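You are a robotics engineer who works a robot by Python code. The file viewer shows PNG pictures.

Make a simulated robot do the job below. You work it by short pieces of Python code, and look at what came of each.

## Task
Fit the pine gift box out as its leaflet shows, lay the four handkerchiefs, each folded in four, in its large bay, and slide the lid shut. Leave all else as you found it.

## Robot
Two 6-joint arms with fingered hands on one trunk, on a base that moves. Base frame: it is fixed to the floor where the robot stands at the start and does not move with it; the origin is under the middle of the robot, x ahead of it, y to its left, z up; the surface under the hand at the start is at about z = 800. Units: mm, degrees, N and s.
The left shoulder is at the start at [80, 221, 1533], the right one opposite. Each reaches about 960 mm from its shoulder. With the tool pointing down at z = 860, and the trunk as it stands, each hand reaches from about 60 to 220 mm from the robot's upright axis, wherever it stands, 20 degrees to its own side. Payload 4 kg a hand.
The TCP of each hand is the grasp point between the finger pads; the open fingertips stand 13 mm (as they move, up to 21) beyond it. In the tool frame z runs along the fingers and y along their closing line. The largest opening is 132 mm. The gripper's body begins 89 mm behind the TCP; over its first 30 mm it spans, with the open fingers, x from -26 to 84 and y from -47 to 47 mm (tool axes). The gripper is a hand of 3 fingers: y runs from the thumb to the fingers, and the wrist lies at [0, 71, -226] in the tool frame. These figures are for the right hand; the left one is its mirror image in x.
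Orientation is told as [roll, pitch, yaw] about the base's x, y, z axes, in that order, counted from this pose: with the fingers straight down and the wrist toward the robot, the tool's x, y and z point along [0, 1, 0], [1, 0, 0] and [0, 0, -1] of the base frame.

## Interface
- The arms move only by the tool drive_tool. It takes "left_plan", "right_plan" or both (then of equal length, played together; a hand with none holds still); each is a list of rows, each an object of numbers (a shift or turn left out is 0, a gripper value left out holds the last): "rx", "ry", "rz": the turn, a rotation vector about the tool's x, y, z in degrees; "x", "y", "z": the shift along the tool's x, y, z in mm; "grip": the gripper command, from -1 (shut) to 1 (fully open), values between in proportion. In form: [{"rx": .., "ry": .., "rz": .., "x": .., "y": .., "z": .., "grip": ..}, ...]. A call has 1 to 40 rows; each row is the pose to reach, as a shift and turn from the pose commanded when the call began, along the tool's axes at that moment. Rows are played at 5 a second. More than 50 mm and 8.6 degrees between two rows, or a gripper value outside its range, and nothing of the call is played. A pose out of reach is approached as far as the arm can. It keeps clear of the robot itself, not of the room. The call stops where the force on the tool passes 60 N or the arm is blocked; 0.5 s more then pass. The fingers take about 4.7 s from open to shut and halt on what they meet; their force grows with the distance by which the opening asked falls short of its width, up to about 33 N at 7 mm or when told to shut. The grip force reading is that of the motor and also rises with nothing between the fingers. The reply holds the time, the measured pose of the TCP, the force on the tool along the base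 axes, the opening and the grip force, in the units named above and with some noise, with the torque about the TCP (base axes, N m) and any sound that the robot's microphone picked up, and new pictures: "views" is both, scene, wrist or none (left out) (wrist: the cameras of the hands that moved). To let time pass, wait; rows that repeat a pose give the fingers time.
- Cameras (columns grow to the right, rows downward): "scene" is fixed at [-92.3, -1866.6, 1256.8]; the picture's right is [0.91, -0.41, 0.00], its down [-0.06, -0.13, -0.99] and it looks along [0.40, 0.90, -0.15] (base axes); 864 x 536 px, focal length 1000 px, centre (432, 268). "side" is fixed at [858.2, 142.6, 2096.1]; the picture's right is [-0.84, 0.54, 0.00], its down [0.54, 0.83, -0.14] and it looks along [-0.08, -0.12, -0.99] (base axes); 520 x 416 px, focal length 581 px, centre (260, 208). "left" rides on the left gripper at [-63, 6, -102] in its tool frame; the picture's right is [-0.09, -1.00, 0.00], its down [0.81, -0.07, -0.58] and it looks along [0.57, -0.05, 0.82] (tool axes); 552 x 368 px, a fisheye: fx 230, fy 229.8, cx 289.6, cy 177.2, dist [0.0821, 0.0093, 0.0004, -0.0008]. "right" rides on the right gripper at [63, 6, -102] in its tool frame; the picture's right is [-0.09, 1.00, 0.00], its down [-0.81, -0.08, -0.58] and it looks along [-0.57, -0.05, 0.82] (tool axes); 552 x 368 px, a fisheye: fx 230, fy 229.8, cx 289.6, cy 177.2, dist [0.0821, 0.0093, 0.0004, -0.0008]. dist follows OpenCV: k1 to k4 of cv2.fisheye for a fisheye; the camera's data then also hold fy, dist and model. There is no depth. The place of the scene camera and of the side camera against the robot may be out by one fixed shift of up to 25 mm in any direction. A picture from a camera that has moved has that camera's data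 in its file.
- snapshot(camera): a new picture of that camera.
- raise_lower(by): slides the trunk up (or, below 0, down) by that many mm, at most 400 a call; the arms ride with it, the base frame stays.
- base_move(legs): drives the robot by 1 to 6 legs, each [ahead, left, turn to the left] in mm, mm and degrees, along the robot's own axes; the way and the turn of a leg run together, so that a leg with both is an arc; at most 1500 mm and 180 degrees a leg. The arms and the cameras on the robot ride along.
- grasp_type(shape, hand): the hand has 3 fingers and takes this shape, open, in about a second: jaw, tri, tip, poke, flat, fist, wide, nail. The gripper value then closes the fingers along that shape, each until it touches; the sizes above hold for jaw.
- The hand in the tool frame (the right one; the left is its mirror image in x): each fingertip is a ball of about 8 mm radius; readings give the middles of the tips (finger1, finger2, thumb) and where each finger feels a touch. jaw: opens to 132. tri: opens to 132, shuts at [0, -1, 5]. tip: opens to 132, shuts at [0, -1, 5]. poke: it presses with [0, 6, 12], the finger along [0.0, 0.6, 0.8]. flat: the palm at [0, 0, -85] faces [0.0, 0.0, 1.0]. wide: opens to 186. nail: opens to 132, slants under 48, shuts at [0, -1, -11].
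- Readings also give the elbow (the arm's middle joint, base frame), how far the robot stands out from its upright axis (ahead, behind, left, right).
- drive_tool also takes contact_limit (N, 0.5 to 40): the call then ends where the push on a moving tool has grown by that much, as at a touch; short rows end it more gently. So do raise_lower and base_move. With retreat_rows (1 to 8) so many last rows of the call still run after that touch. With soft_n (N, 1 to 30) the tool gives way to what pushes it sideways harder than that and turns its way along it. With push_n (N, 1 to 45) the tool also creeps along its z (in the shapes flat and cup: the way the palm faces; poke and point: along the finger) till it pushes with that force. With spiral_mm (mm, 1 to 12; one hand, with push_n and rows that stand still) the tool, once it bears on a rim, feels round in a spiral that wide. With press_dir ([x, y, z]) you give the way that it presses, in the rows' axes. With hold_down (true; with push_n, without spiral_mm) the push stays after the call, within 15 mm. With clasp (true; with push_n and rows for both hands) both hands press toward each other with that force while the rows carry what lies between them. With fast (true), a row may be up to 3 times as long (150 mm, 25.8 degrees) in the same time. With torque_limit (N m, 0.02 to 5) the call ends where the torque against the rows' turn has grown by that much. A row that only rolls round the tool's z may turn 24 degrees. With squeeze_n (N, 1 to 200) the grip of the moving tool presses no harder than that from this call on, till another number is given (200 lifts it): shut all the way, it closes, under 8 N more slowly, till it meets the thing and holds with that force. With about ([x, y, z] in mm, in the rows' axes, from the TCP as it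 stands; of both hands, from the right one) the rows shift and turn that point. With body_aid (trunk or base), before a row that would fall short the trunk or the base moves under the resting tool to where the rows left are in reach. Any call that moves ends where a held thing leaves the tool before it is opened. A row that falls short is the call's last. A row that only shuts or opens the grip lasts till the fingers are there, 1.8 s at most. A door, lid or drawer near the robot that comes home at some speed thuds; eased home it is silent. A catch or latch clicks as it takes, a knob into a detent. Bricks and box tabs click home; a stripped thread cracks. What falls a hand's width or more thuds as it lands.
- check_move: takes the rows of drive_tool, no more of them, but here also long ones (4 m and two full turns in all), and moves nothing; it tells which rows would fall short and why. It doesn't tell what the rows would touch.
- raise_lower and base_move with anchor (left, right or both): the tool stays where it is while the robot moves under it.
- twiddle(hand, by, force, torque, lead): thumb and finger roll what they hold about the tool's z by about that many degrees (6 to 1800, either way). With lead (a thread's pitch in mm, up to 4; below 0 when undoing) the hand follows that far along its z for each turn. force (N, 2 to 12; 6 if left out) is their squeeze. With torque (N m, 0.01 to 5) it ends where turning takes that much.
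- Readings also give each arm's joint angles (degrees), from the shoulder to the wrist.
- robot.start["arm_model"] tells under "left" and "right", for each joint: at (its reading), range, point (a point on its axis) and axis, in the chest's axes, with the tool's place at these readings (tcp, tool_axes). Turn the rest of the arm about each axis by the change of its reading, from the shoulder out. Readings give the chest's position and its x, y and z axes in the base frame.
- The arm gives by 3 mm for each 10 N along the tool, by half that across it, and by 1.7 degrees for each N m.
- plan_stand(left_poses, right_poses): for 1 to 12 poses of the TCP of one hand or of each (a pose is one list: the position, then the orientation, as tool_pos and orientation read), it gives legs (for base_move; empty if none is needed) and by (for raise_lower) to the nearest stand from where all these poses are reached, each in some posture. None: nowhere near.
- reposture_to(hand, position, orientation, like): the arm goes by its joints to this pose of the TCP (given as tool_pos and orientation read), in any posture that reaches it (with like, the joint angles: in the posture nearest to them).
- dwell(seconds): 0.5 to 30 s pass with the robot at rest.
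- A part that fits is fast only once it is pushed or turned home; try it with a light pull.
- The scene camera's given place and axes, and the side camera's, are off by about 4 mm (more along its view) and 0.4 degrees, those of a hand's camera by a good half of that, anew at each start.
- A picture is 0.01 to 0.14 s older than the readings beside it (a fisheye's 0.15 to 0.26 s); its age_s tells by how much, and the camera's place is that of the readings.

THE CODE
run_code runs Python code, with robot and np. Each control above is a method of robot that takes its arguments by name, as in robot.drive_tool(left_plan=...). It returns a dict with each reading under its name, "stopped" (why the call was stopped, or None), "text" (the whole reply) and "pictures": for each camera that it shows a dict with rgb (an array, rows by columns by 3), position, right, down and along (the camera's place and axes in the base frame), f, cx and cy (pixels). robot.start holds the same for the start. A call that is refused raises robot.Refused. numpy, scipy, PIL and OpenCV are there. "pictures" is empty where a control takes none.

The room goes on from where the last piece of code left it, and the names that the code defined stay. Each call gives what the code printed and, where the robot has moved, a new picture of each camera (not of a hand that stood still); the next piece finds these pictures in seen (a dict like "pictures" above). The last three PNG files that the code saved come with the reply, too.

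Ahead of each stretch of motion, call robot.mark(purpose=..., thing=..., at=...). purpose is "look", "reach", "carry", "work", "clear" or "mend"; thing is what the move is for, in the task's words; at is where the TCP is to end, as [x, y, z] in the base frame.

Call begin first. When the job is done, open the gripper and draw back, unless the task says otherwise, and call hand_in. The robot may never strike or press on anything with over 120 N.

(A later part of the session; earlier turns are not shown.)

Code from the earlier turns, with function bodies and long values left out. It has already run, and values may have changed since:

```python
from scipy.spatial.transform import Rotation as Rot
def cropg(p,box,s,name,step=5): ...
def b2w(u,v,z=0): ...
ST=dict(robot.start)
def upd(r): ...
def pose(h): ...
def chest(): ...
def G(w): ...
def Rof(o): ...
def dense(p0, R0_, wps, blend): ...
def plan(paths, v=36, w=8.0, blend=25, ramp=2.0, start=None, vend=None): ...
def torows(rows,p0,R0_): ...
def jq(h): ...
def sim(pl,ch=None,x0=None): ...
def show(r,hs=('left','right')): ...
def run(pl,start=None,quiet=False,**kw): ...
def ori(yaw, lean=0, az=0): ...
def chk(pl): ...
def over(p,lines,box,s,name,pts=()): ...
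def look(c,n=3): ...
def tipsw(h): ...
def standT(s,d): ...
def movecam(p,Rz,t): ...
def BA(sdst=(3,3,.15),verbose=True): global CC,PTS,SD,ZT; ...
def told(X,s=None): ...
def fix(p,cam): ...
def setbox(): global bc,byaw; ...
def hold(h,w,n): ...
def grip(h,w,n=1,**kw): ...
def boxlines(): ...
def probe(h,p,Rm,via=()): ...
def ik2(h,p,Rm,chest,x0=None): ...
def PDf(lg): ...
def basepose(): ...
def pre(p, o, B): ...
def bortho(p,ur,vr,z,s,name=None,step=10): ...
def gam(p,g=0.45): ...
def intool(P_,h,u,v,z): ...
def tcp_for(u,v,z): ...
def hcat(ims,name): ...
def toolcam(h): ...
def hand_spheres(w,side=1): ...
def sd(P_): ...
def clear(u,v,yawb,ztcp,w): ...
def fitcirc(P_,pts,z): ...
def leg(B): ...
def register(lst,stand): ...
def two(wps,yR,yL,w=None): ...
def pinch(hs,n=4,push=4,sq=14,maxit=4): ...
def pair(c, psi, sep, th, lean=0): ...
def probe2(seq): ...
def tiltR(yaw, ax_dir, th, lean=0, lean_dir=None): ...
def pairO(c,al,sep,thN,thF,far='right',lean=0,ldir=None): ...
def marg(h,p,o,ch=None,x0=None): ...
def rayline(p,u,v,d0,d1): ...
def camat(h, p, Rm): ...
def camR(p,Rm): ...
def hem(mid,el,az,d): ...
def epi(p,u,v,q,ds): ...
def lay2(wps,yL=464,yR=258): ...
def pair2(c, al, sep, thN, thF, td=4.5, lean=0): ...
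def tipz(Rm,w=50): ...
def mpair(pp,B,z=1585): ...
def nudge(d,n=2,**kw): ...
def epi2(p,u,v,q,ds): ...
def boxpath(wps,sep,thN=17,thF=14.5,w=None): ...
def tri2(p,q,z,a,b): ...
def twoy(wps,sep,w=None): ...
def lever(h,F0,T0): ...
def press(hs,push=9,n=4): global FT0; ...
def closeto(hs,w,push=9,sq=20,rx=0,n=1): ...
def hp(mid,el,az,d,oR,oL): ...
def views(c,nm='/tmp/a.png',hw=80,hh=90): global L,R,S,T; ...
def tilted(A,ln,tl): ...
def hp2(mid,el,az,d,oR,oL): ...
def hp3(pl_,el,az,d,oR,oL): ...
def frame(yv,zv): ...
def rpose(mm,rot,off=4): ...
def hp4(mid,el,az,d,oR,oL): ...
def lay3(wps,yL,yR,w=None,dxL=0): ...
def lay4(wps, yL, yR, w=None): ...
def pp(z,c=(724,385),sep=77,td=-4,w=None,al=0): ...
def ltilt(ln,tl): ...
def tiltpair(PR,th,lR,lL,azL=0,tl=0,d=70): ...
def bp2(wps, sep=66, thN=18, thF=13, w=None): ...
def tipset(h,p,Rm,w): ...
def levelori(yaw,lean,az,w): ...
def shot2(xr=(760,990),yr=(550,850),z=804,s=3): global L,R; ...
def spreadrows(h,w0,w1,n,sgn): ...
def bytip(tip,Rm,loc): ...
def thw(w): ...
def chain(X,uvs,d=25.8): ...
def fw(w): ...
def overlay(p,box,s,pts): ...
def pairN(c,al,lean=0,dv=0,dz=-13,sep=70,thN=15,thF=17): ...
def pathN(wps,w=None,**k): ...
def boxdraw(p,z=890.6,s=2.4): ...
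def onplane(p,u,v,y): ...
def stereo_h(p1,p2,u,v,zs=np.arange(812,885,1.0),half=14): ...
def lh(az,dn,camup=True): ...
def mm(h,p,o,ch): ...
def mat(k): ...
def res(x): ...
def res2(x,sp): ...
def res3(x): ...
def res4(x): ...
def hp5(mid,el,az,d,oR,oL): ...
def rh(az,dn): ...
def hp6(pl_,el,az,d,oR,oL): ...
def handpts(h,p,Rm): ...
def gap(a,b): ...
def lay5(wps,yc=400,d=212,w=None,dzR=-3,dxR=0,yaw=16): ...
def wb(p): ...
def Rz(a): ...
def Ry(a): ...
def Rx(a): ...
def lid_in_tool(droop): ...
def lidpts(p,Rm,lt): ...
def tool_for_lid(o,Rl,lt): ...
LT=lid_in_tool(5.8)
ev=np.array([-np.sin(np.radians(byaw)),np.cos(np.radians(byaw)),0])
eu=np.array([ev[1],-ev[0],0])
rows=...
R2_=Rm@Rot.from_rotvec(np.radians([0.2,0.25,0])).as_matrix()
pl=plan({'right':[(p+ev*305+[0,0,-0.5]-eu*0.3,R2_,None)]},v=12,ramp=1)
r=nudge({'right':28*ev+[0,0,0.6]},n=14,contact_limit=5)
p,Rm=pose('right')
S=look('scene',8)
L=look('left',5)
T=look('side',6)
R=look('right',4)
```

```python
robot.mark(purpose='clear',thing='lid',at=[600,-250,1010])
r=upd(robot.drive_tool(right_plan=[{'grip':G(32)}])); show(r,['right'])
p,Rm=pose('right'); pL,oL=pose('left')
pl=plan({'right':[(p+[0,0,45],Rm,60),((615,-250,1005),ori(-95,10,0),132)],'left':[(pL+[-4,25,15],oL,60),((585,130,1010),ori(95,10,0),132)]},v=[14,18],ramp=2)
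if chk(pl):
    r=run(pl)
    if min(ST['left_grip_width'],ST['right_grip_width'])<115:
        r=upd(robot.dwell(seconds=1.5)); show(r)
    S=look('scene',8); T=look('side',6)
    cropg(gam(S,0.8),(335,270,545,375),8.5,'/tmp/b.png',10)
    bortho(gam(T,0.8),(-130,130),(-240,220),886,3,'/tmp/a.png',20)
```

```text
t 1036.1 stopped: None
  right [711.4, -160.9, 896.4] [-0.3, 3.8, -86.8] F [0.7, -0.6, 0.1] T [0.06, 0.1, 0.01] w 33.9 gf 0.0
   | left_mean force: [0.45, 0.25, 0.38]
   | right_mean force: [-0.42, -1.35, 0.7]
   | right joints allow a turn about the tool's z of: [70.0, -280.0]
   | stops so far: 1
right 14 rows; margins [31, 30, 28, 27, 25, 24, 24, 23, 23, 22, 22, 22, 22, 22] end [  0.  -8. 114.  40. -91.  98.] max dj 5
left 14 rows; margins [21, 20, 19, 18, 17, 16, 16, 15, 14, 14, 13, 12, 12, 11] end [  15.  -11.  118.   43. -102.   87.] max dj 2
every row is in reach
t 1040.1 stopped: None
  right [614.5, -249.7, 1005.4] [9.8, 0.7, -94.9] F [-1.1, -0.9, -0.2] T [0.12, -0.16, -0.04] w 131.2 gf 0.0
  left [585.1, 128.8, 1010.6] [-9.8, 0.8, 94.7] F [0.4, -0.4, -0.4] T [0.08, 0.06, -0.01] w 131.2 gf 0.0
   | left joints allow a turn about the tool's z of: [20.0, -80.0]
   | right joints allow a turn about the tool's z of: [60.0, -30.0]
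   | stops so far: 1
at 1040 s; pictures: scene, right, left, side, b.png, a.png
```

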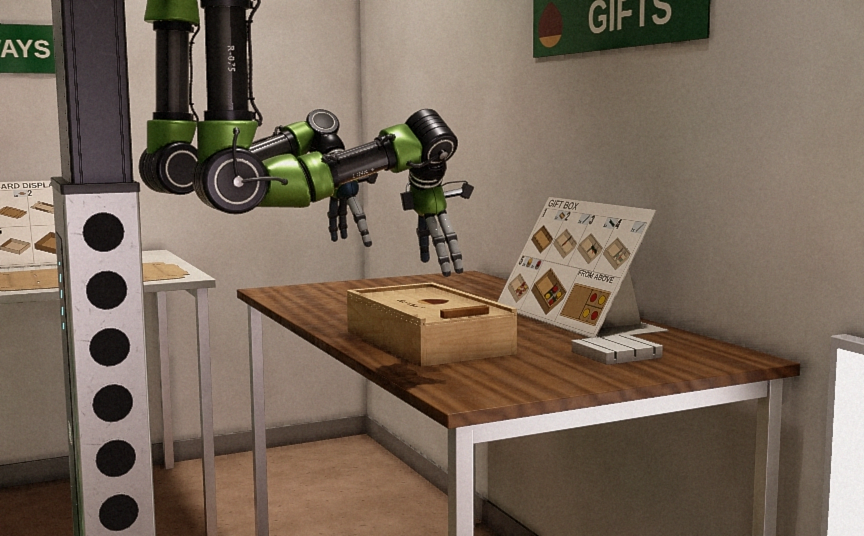

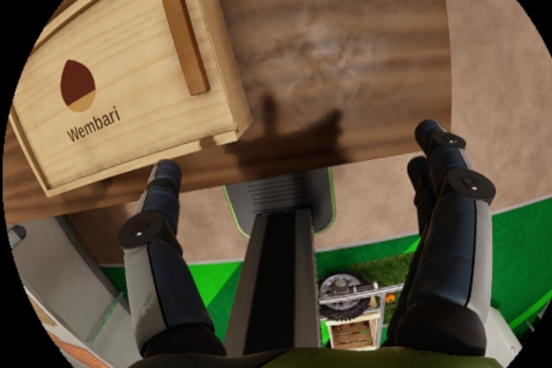

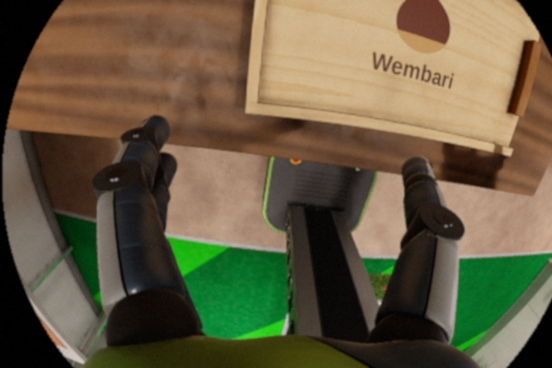

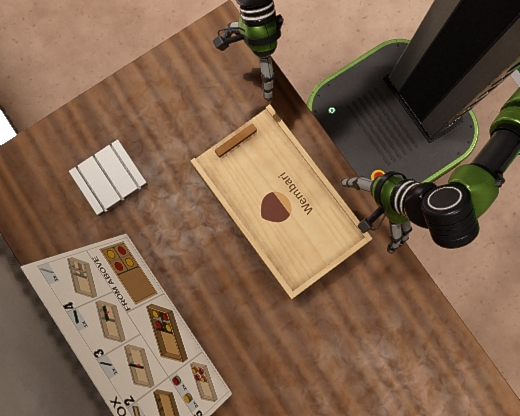

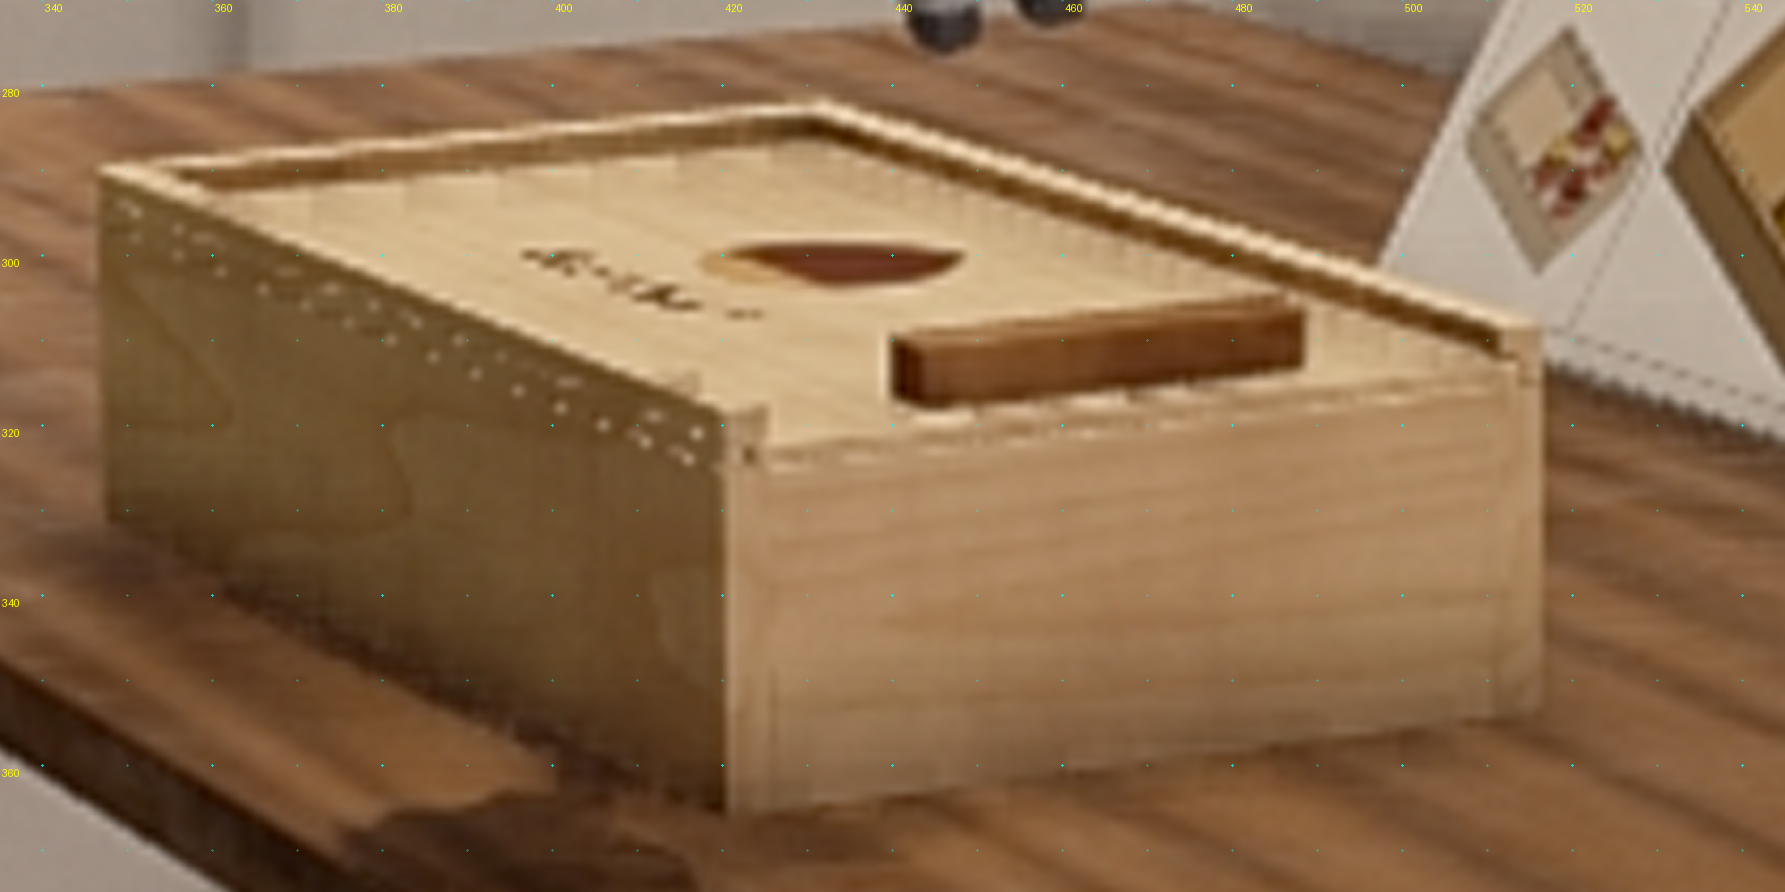

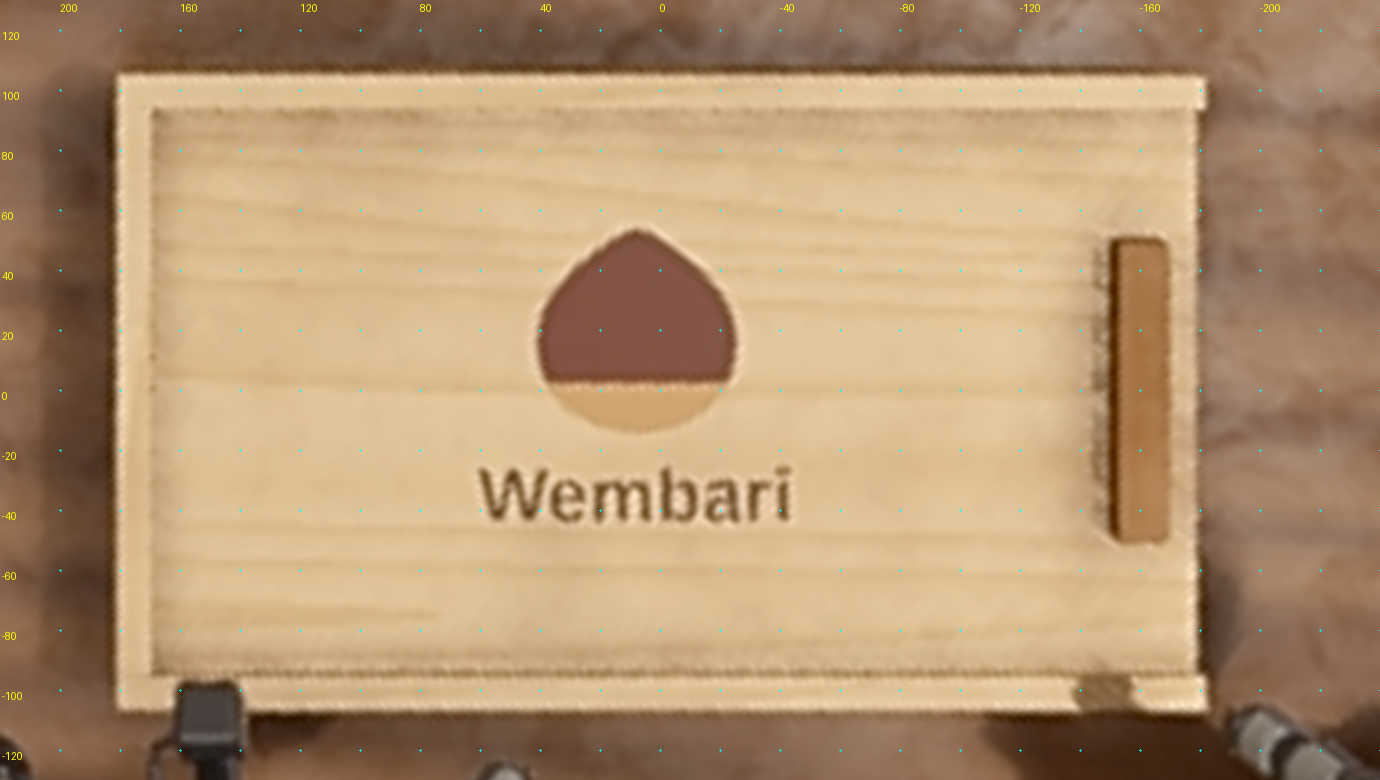

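Request:
hand_in()

```text
Handed in.
```

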